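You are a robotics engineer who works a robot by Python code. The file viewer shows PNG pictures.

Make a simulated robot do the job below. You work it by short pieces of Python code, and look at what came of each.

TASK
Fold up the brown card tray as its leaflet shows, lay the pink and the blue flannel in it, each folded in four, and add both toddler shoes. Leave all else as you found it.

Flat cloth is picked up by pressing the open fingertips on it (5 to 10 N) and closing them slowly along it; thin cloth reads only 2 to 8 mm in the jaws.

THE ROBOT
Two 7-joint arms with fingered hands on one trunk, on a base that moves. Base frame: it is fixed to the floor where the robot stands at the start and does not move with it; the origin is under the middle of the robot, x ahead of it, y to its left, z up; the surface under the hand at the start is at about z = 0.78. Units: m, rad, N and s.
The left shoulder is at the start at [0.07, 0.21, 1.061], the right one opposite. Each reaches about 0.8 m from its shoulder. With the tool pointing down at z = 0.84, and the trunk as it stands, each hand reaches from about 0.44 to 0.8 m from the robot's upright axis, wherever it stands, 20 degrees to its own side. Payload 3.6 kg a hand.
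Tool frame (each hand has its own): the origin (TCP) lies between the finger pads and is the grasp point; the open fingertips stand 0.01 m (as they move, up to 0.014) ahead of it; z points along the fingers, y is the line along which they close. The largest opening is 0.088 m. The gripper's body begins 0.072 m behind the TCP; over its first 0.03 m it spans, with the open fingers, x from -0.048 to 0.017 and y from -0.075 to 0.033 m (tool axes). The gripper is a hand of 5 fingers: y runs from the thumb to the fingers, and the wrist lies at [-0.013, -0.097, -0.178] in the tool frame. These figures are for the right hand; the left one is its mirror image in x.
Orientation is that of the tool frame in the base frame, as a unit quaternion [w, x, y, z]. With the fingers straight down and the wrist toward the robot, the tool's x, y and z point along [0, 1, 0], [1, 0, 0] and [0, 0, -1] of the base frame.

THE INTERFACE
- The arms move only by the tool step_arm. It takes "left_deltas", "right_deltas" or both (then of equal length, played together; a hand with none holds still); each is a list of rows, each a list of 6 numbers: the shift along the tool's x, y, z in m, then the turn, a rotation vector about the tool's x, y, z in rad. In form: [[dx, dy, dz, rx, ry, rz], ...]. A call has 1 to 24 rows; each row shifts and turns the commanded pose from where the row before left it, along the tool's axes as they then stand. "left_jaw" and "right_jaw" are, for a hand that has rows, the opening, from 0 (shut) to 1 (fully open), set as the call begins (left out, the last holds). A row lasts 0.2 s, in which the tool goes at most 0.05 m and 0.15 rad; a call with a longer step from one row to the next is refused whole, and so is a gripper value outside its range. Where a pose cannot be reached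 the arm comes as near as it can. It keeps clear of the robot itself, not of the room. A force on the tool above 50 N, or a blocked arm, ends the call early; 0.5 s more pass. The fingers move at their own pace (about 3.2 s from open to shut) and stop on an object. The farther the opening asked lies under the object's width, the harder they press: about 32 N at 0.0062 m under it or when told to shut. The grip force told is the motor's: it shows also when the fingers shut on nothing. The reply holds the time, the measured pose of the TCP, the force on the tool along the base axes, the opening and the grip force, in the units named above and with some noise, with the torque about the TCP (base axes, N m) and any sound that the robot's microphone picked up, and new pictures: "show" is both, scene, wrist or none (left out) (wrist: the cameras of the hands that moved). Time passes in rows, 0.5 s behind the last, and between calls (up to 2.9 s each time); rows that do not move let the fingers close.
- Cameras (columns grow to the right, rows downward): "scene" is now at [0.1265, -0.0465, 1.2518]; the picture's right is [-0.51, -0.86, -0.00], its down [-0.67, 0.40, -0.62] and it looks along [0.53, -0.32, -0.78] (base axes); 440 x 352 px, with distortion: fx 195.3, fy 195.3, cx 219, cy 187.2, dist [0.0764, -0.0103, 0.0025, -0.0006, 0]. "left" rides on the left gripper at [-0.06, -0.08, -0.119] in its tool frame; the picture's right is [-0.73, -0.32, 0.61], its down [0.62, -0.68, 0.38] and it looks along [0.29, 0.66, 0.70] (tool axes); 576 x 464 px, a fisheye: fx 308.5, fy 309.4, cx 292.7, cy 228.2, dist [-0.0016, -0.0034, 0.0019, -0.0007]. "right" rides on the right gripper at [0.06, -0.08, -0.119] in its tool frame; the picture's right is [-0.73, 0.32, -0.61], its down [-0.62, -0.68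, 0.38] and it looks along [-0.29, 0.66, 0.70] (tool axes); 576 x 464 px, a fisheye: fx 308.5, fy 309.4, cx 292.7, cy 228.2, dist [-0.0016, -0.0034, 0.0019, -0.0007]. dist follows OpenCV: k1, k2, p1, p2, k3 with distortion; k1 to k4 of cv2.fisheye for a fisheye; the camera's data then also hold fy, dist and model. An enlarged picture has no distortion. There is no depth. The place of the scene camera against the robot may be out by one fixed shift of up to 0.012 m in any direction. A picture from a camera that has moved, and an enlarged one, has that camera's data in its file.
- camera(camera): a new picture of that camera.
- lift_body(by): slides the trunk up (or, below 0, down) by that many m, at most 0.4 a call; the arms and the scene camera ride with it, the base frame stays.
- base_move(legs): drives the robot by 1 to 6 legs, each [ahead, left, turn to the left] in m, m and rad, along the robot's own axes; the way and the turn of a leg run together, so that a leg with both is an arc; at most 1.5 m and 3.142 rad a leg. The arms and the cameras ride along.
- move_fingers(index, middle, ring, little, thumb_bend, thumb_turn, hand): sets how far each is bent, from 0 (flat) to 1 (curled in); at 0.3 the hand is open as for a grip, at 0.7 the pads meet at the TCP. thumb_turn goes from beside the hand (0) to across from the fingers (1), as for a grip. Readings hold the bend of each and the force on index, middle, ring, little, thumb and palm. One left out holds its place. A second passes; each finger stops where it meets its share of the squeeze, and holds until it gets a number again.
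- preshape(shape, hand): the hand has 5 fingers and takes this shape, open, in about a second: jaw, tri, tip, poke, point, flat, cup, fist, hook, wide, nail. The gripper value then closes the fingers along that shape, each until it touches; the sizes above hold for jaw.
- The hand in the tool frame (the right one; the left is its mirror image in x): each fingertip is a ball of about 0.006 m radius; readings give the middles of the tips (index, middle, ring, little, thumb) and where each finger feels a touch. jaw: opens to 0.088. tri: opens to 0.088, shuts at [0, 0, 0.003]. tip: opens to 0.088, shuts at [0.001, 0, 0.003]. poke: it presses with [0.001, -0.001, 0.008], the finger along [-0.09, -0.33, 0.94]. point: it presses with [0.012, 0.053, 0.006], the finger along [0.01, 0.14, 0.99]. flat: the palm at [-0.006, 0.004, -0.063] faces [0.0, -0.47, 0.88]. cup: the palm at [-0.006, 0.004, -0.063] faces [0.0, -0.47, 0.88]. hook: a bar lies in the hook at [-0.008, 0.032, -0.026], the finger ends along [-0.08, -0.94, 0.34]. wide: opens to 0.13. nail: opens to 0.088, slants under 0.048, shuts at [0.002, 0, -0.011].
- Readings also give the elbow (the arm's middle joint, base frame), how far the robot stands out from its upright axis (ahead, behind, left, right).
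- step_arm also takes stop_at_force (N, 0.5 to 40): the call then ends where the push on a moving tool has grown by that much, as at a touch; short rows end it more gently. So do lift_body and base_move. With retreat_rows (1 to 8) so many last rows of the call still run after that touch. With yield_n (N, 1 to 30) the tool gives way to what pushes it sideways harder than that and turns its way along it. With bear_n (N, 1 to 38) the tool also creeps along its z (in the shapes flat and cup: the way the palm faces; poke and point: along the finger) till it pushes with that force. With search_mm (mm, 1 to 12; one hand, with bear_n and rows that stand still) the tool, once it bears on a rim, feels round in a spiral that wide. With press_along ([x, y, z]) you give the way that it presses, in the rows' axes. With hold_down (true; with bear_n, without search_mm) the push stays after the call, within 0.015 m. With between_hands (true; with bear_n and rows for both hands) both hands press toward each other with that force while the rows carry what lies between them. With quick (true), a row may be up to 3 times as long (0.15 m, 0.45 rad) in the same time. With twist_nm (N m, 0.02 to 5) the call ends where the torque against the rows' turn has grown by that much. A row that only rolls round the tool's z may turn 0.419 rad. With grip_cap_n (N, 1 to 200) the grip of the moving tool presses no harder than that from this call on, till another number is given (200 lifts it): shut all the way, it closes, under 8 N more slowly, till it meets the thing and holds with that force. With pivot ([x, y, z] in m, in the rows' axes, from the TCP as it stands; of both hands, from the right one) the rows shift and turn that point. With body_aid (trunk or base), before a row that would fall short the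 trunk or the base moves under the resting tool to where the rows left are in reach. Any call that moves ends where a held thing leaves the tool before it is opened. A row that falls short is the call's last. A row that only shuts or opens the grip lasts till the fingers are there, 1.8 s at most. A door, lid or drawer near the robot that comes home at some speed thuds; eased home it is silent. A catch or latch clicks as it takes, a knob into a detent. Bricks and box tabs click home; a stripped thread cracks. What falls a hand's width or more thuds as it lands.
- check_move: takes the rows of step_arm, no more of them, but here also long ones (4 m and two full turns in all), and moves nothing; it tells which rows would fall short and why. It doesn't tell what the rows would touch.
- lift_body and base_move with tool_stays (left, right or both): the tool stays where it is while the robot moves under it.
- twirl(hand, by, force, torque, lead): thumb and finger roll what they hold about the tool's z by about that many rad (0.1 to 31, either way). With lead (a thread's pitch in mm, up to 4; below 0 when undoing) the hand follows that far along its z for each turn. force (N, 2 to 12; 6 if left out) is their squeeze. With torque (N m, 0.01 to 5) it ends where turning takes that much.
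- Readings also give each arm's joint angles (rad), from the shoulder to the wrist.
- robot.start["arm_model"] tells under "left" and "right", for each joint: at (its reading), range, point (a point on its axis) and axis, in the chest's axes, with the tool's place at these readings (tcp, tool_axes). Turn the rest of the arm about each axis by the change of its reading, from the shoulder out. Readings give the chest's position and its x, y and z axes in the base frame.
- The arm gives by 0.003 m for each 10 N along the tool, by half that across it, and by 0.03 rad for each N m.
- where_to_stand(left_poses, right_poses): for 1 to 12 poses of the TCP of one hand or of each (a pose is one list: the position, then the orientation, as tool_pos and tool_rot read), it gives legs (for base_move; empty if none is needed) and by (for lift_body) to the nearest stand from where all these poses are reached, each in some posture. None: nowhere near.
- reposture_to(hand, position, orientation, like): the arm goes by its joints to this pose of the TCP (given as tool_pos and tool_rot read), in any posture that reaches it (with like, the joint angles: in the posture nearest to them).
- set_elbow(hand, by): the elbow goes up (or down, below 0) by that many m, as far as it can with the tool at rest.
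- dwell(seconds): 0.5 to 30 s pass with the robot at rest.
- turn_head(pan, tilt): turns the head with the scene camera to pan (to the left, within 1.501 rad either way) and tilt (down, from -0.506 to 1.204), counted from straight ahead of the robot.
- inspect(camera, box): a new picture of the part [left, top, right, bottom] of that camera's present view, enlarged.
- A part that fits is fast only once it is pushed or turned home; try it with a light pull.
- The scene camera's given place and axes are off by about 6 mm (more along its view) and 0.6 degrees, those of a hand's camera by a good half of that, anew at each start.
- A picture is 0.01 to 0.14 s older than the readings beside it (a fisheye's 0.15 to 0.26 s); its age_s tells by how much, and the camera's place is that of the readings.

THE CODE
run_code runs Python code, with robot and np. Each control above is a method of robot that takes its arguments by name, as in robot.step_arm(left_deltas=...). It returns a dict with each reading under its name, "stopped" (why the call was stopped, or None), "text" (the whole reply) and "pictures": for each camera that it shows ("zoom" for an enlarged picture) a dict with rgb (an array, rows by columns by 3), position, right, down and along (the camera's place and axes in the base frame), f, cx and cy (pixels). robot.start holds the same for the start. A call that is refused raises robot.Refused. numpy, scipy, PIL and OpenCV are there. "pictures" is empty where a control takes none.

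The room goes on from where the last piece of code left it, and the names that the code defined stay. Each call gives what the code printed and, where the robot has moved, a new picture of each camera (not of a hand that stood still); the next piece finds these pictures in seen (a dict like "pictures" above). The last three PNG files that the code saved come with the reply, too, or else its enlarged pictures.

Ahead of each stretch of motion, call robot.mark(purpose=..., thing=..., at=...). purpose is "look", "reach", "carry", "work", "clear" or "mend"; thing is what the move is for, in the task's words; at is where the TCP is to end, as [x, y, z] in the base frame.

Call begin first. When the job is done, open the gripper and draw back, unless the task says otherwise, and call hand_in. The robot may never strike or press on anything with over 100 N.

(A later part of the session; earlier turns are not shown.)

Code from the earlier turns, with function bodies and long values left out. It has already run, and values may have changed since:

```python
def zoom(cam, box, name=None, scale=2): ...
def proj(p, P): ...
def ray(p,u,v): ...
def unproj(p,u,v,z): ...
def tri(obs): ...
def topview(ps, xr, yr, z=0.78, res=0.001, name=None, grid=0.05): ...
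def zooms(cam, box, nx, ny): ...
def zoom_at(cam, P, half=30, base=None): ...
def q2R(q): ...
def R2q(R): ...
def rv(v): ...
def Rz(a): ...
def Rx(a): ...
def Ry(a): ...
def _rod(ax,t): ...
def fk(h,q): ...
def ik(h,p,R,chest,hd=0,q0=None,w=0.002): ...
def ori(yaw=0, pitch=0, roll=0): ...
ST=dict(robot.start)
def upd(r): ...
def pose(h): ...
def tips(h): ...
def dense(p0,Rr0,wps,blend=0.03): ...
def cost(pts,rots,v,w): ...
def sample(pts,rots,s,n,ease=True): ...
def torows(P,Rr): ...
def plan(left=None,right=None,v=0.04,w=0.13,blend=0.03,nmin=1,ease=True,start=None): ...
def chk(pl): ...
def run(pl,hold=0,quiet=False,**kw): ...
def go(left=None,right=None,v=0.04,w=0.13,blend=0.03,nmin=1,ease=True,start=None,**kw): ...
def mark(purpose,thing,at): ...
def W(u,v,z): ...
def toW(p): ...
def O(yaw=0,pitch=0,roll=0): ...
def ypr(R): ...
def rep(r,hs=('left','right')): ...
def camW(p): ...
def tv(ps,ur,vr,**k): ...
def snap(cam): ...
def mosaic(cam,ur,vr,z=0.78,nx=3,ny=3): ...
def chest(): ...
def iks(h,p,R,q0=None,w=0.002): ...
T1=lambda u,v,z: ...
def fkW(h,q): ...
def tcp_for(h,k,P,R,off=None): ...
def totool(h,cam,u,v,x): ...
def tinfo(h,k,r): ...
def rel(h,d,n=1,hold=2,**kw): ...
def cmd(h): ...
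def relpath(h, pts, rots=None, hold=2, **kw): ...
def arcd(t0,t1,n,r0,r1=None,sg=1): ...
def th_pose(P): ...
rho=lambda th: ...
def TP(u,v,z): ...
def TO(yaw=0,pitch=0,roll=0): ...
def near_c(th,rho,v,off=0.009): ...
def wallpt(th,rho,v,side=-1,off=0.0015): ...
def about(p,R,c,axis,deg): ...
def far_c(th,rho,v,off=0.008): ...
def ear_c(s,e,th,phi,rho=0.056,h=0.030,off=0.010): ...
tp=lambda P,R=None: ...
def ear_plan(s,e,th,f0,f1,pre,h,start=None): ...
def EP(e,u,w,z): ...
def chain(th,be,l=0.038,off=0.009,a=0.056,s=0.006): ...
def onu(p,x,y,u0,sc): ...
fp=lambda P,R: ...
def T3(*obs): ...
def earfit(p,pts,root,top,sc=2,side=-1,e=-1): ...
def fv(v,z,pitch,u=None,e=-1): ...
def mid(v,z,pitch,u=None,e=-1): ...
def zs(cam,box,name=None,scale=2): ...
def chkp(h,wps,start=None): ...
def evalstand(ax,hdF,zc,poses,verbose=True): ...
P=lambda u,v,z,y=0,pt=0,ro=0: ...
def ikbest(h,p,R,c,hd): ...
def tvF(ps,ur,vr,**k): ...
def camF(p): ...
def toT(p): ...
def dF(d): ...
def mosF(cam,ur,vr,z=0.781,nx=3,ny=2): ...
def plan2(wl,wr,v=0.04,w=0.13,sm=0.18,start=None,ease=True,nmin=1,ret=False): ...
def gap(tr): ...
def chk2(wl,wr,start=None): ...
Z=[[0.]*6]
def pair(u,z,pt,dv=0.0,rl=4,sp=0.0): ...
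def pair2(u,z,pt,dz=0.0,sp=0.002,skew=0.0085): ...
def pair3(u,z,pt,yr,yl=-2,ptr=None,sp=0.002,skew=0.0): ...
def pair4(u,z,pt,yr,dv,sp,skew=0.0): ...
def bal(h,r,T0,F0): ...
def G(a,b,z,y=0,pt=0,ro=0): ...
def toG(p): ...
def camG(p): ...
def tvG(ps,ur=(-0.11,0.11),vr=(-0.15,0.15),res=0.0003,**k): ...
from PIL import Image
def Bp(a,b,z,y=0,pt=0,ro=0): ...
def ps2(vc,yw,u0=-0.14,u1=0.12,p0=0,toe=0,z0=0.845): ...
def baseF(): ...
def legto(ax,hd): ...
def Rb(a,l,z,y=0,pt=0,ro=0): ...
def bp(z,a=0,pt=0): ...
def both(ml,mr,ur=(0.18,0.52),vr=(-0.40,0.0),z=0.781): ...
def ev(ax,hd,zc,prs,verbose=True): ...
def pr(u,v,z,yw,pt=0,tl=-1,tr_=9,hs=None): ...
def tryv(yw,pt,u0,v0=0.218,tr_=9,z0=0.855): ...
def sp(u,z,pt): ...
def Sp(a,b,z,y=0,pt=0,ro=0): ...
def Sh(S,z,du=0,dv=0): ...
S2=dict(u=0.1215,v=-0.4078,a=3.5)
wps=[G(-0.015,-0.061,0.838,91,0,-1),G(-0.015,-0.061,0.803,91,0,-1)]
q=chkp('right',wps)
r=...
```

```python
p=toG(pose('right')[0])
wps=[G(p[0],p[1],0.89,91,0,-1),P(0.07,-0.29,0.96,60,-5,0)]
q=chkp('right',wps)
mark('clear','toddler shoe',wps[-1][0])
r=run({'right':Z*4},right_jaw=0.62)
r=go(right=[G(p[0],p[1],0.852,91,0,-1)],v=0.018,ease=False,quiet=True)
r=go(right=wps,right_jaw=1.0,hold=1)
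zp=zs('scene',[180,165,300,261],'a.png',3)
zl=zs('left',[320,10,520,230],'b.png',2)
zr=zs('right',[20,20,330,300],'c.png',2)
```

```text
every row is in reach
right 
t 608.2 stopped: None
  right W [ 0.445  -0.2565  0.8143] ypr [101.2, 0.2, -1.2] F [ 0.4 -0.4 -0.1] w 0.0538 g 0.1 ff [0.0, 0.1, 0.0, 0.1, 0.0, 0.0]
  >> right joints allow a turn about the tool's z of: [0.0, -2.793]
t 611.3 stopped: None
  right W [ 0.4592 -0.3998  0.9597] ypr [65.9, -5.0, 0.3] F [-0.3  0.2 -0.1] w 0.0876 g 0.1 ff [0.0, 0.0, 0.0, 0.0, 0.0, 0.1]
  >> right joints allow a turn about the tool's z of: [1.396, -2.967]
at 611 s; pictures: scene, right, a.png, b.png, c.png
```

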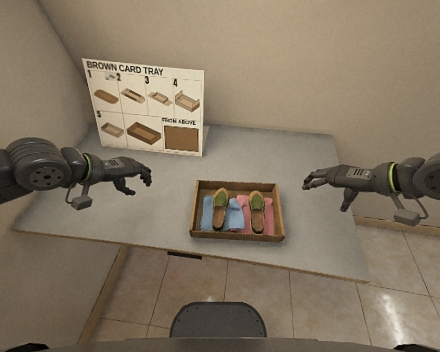

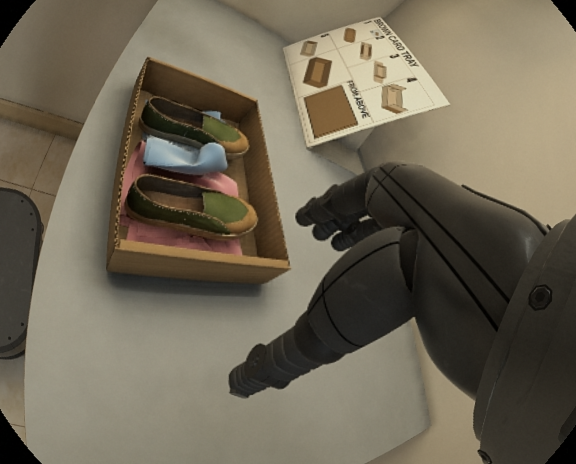

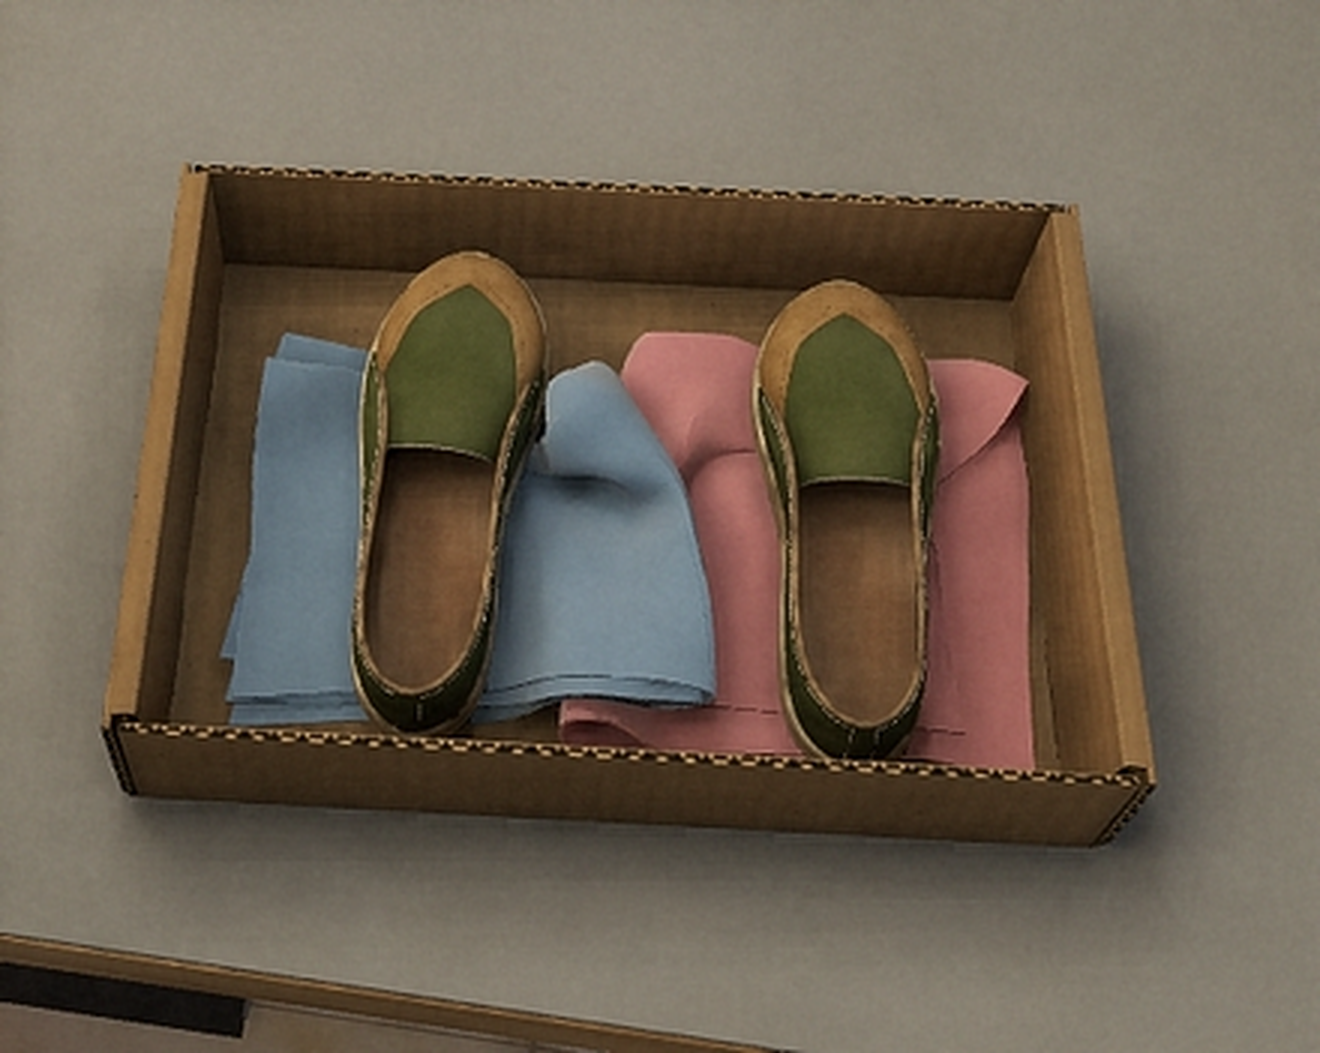

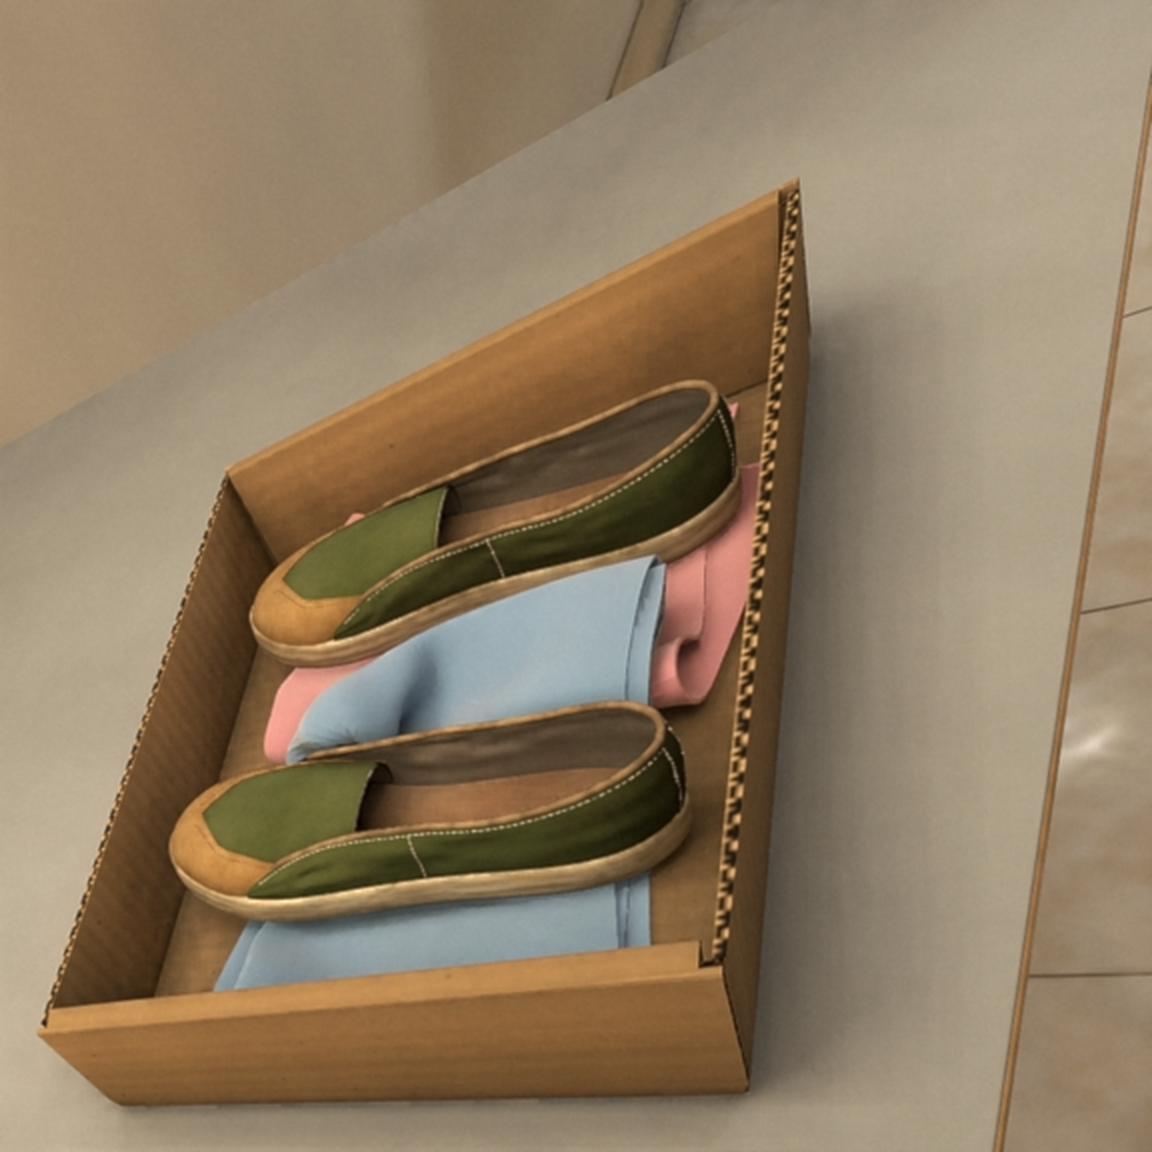

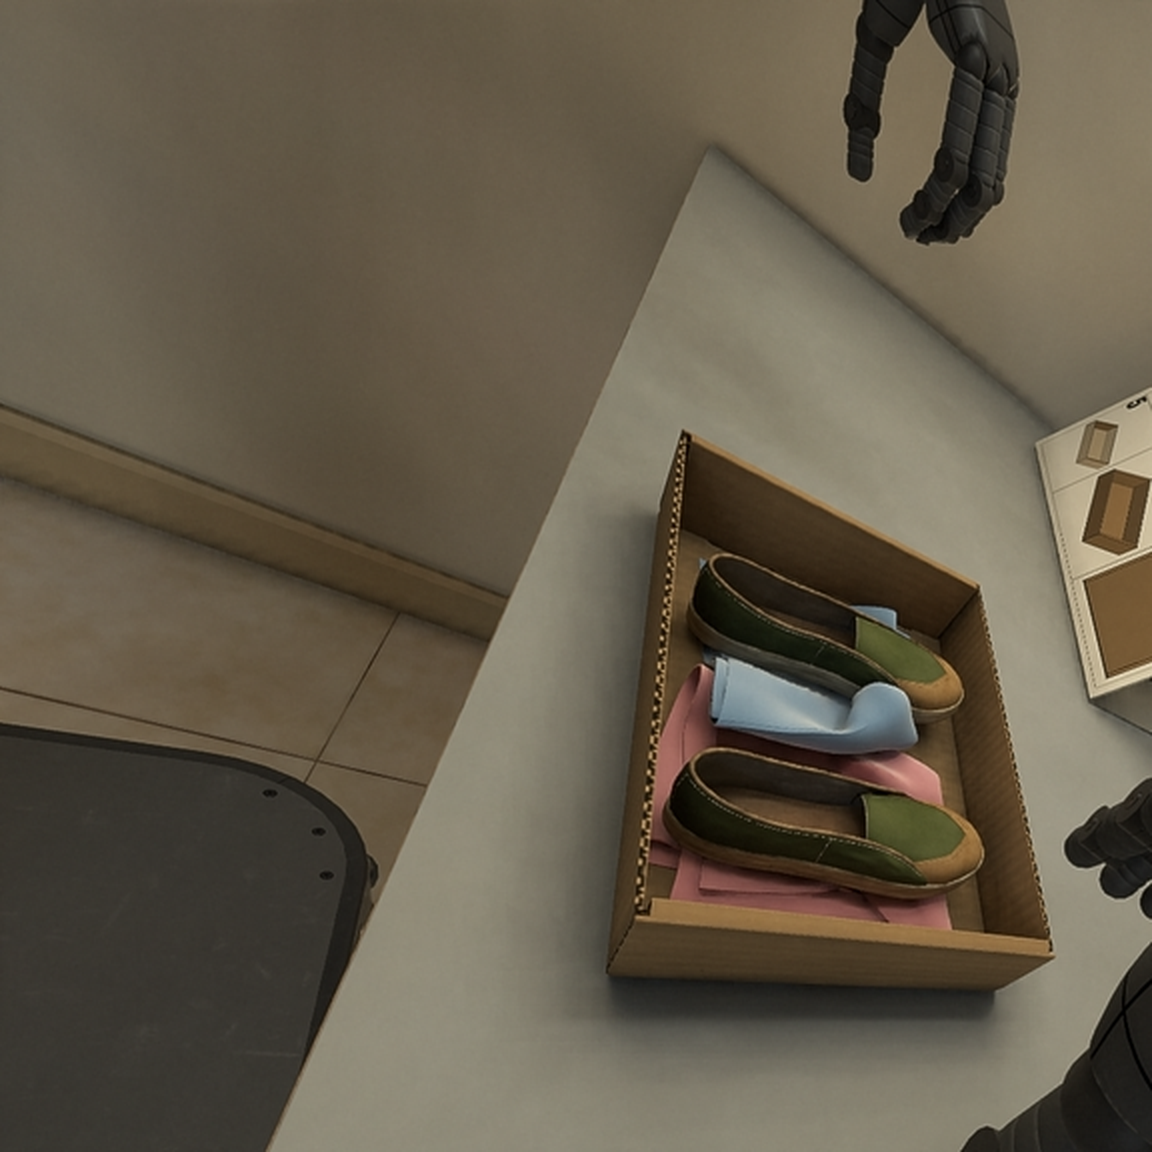

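```python
a=zs('scene',[215,185,260,230],'a.png',2); b=zs('right',[135,120,245,200],'b.png',2); c=zs('left',[370,70,480,150],'c.png',2)
```

```text
at 611 s; pictures: a.png, b.png, c.png
```

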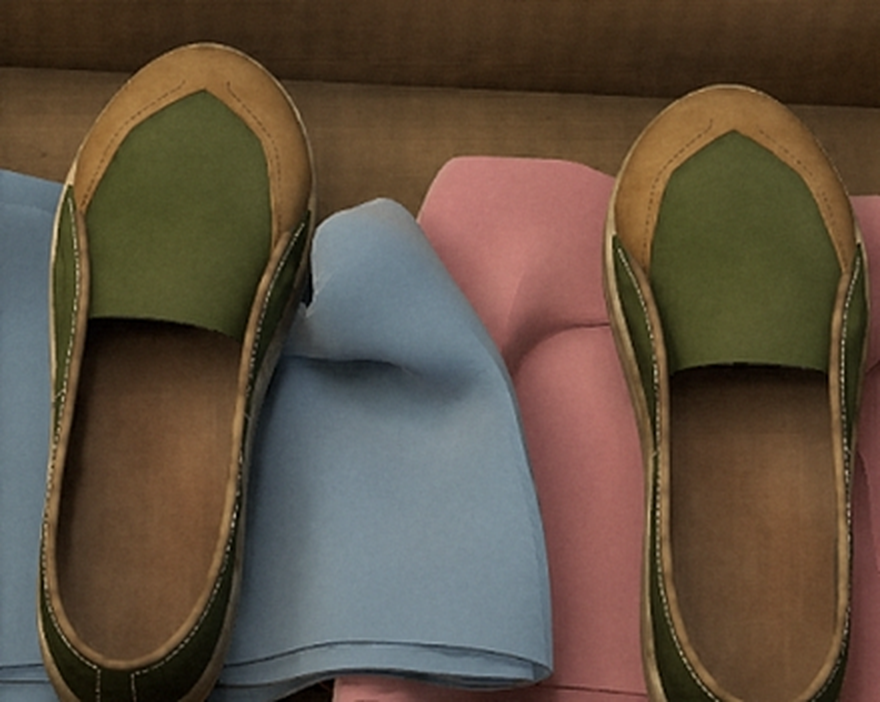

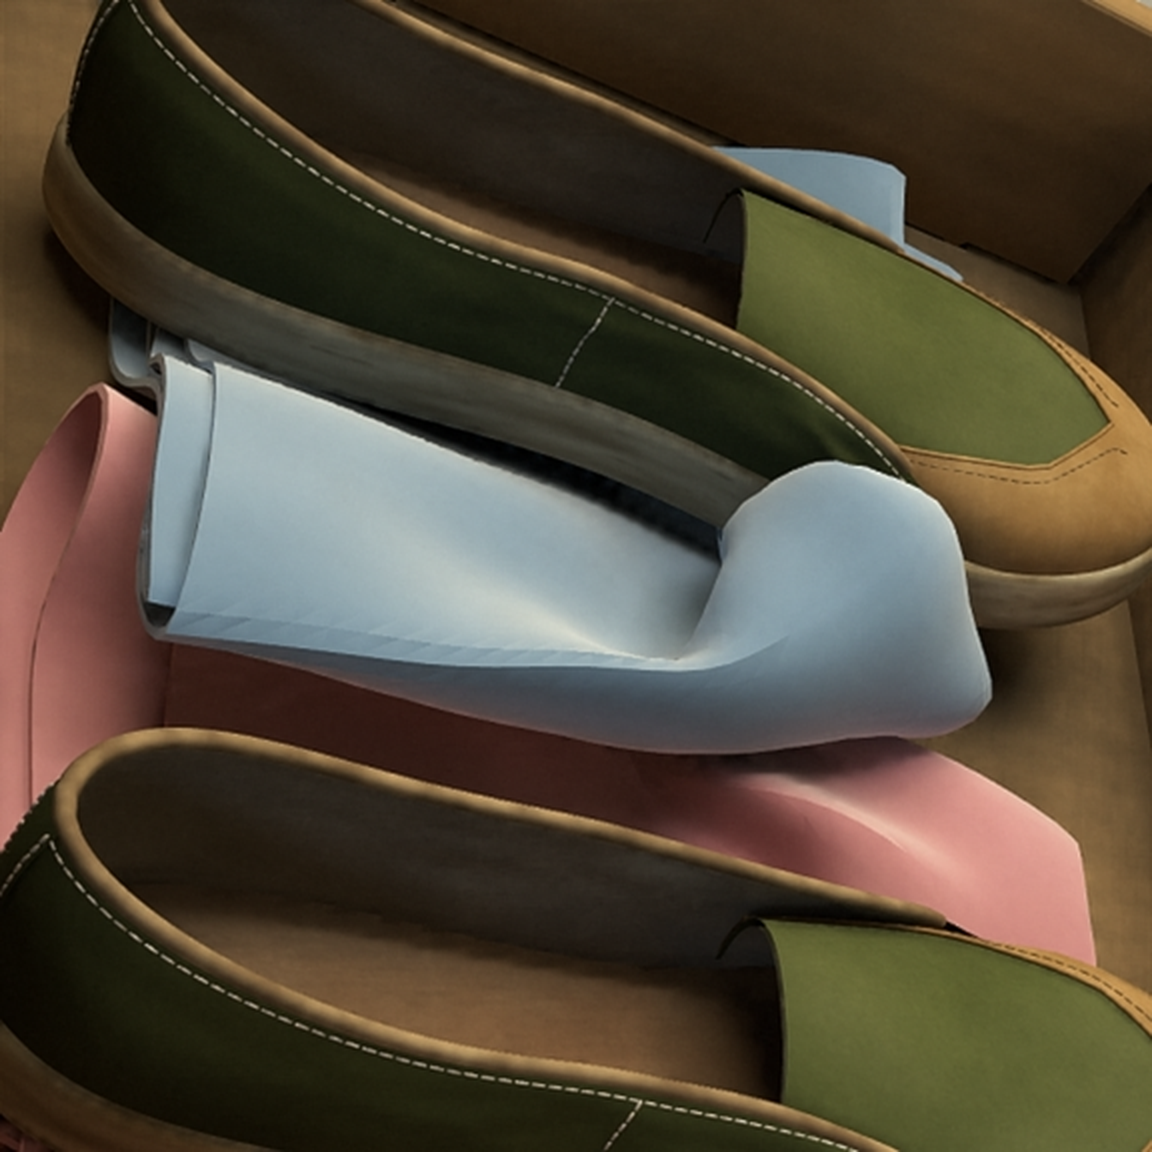

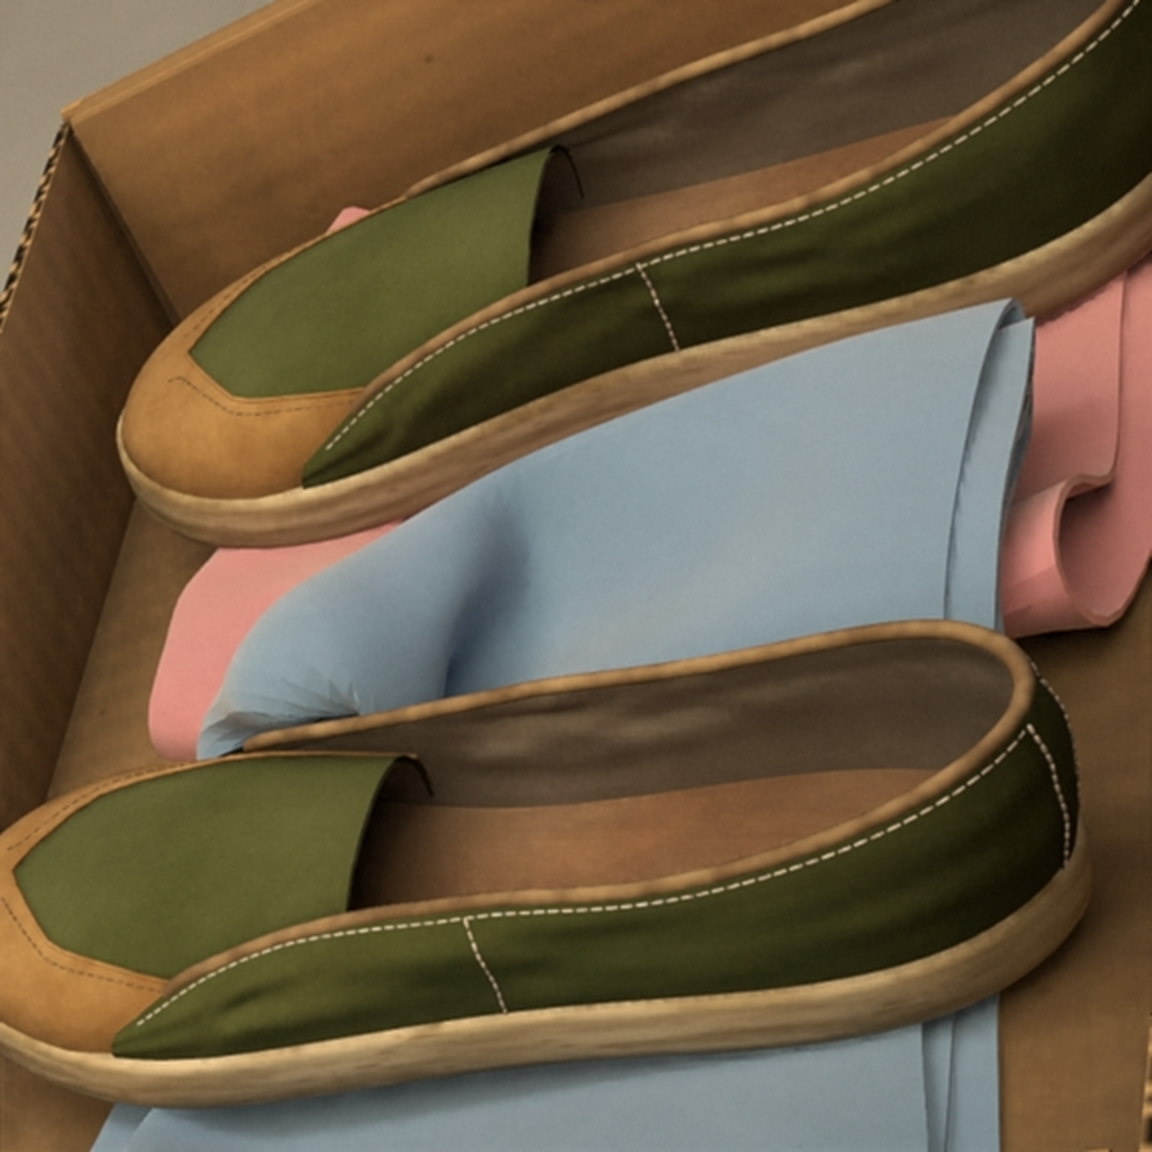

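```python
for nm,obs in [('blue near crease',[(a,548,672),(b,160,615),(c,1015,305)]),('puff',[(a,350,235),(b,850,470),(c,310,690)]),('puff2',[(a,385,205),(b,930,510),(c,235,690)]),('s1 vamp',[(a,205,90),(b,1112,422),(c,15,872)]),('s2 vamp',[(a,735,130),(c,190,352)])]:
    X,e=tri([(p,x/2,y/2) for p,x,y in obs]); print(nm,np.round(toG(X),4),np.round(e,4))
```

```text
blue near crease [-0.0635 -0.025   0.8112] [0.0029 0.0006 0.0029]
puff [0.0212 0.0207 0.8242] [0.005  0.0037 0.0027]
puff2 [0.0317 0.0155 0.8248] [0.006  0.0043 0.0043]
s1 vamp [0.0613 0.0497 0.826 ] [0.0017 0.0007 0.001 ]
s2 vamp [ 0.0597 -0.0673  0.8227] [0.0019 0.0019]
at 611 s; pictures: none, as the robot has not moved
```

```python
wl=[G(-0.04,0.31,0.97,-40,-5,0)]
q=chkp('left',wl)
mark('clear','brown card tray',wl[-1][0])
r=go(left=wl if 'every row' in q['text'] else [pose('left')],left_jaw=1.0,nmin=8,ease=False)
s=snap('scene'); Image.fromarray(s['rgb']).resize((1100,880)).save('s.png')
```

```text
every row is in reach
left 
t 613.4 stopped: None
  left W [0.3536 0.1041 0.9703] ypr [-29.6, -4.9, -0.1] F [ 0.7 -0.7 -0.5] w 0.083 g 0.1 ff [0.1, 0.0, 0.0, 0.0, 0.0, 0.1]
  >> left joints allow a turn about the tool's z of: [3.142, -1.047]
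at 613 s; pictures: scene, left, s.png
```

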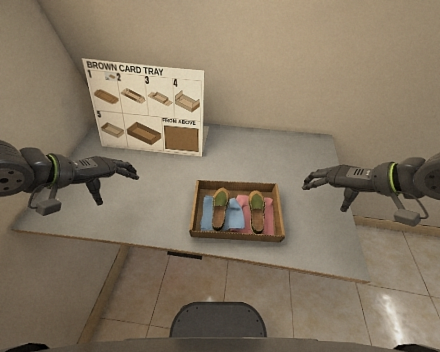

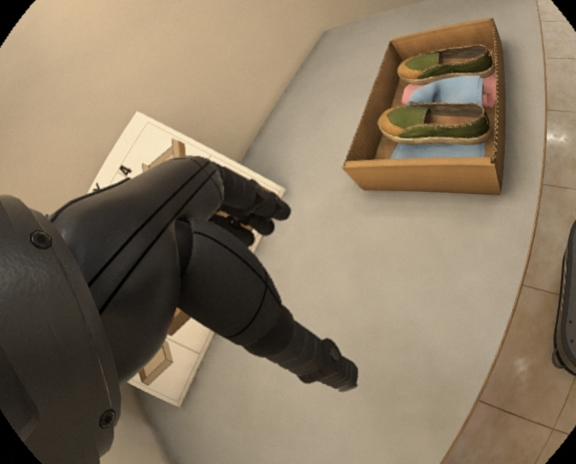

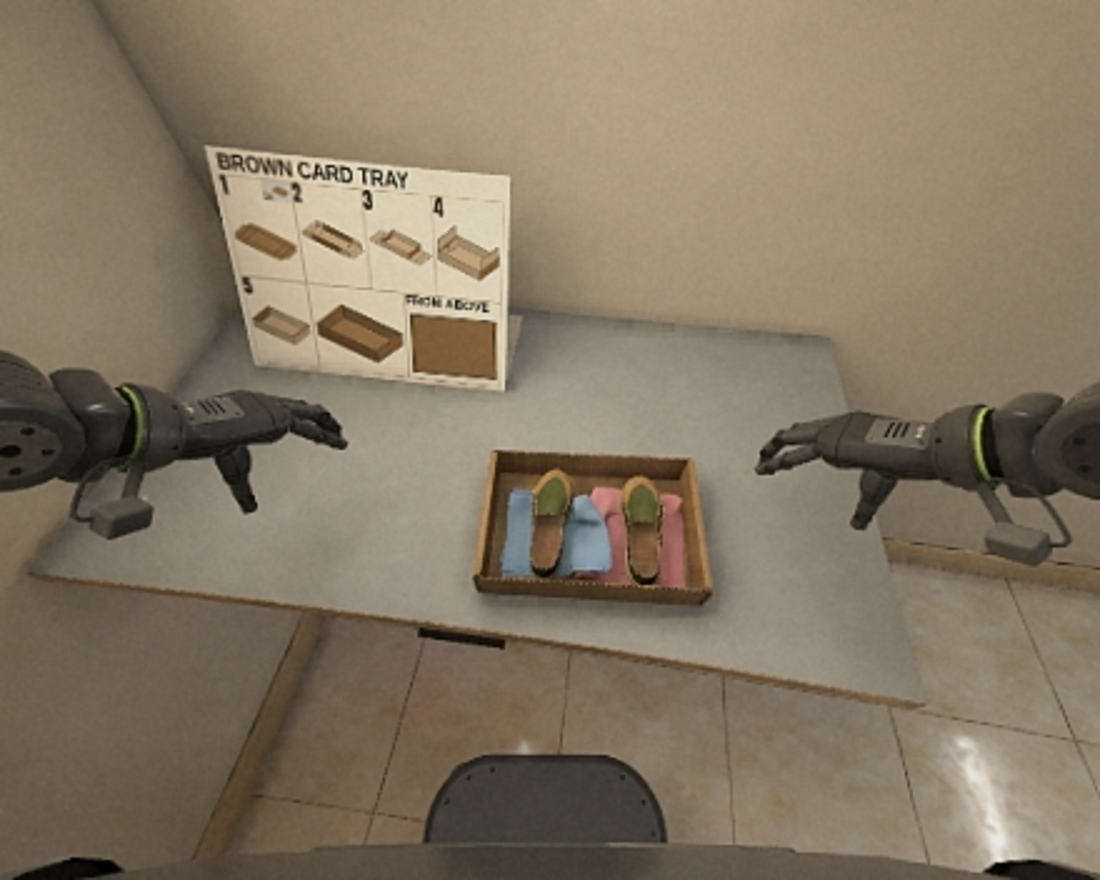

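Request:
hand_in()

```text
Handed in.
```

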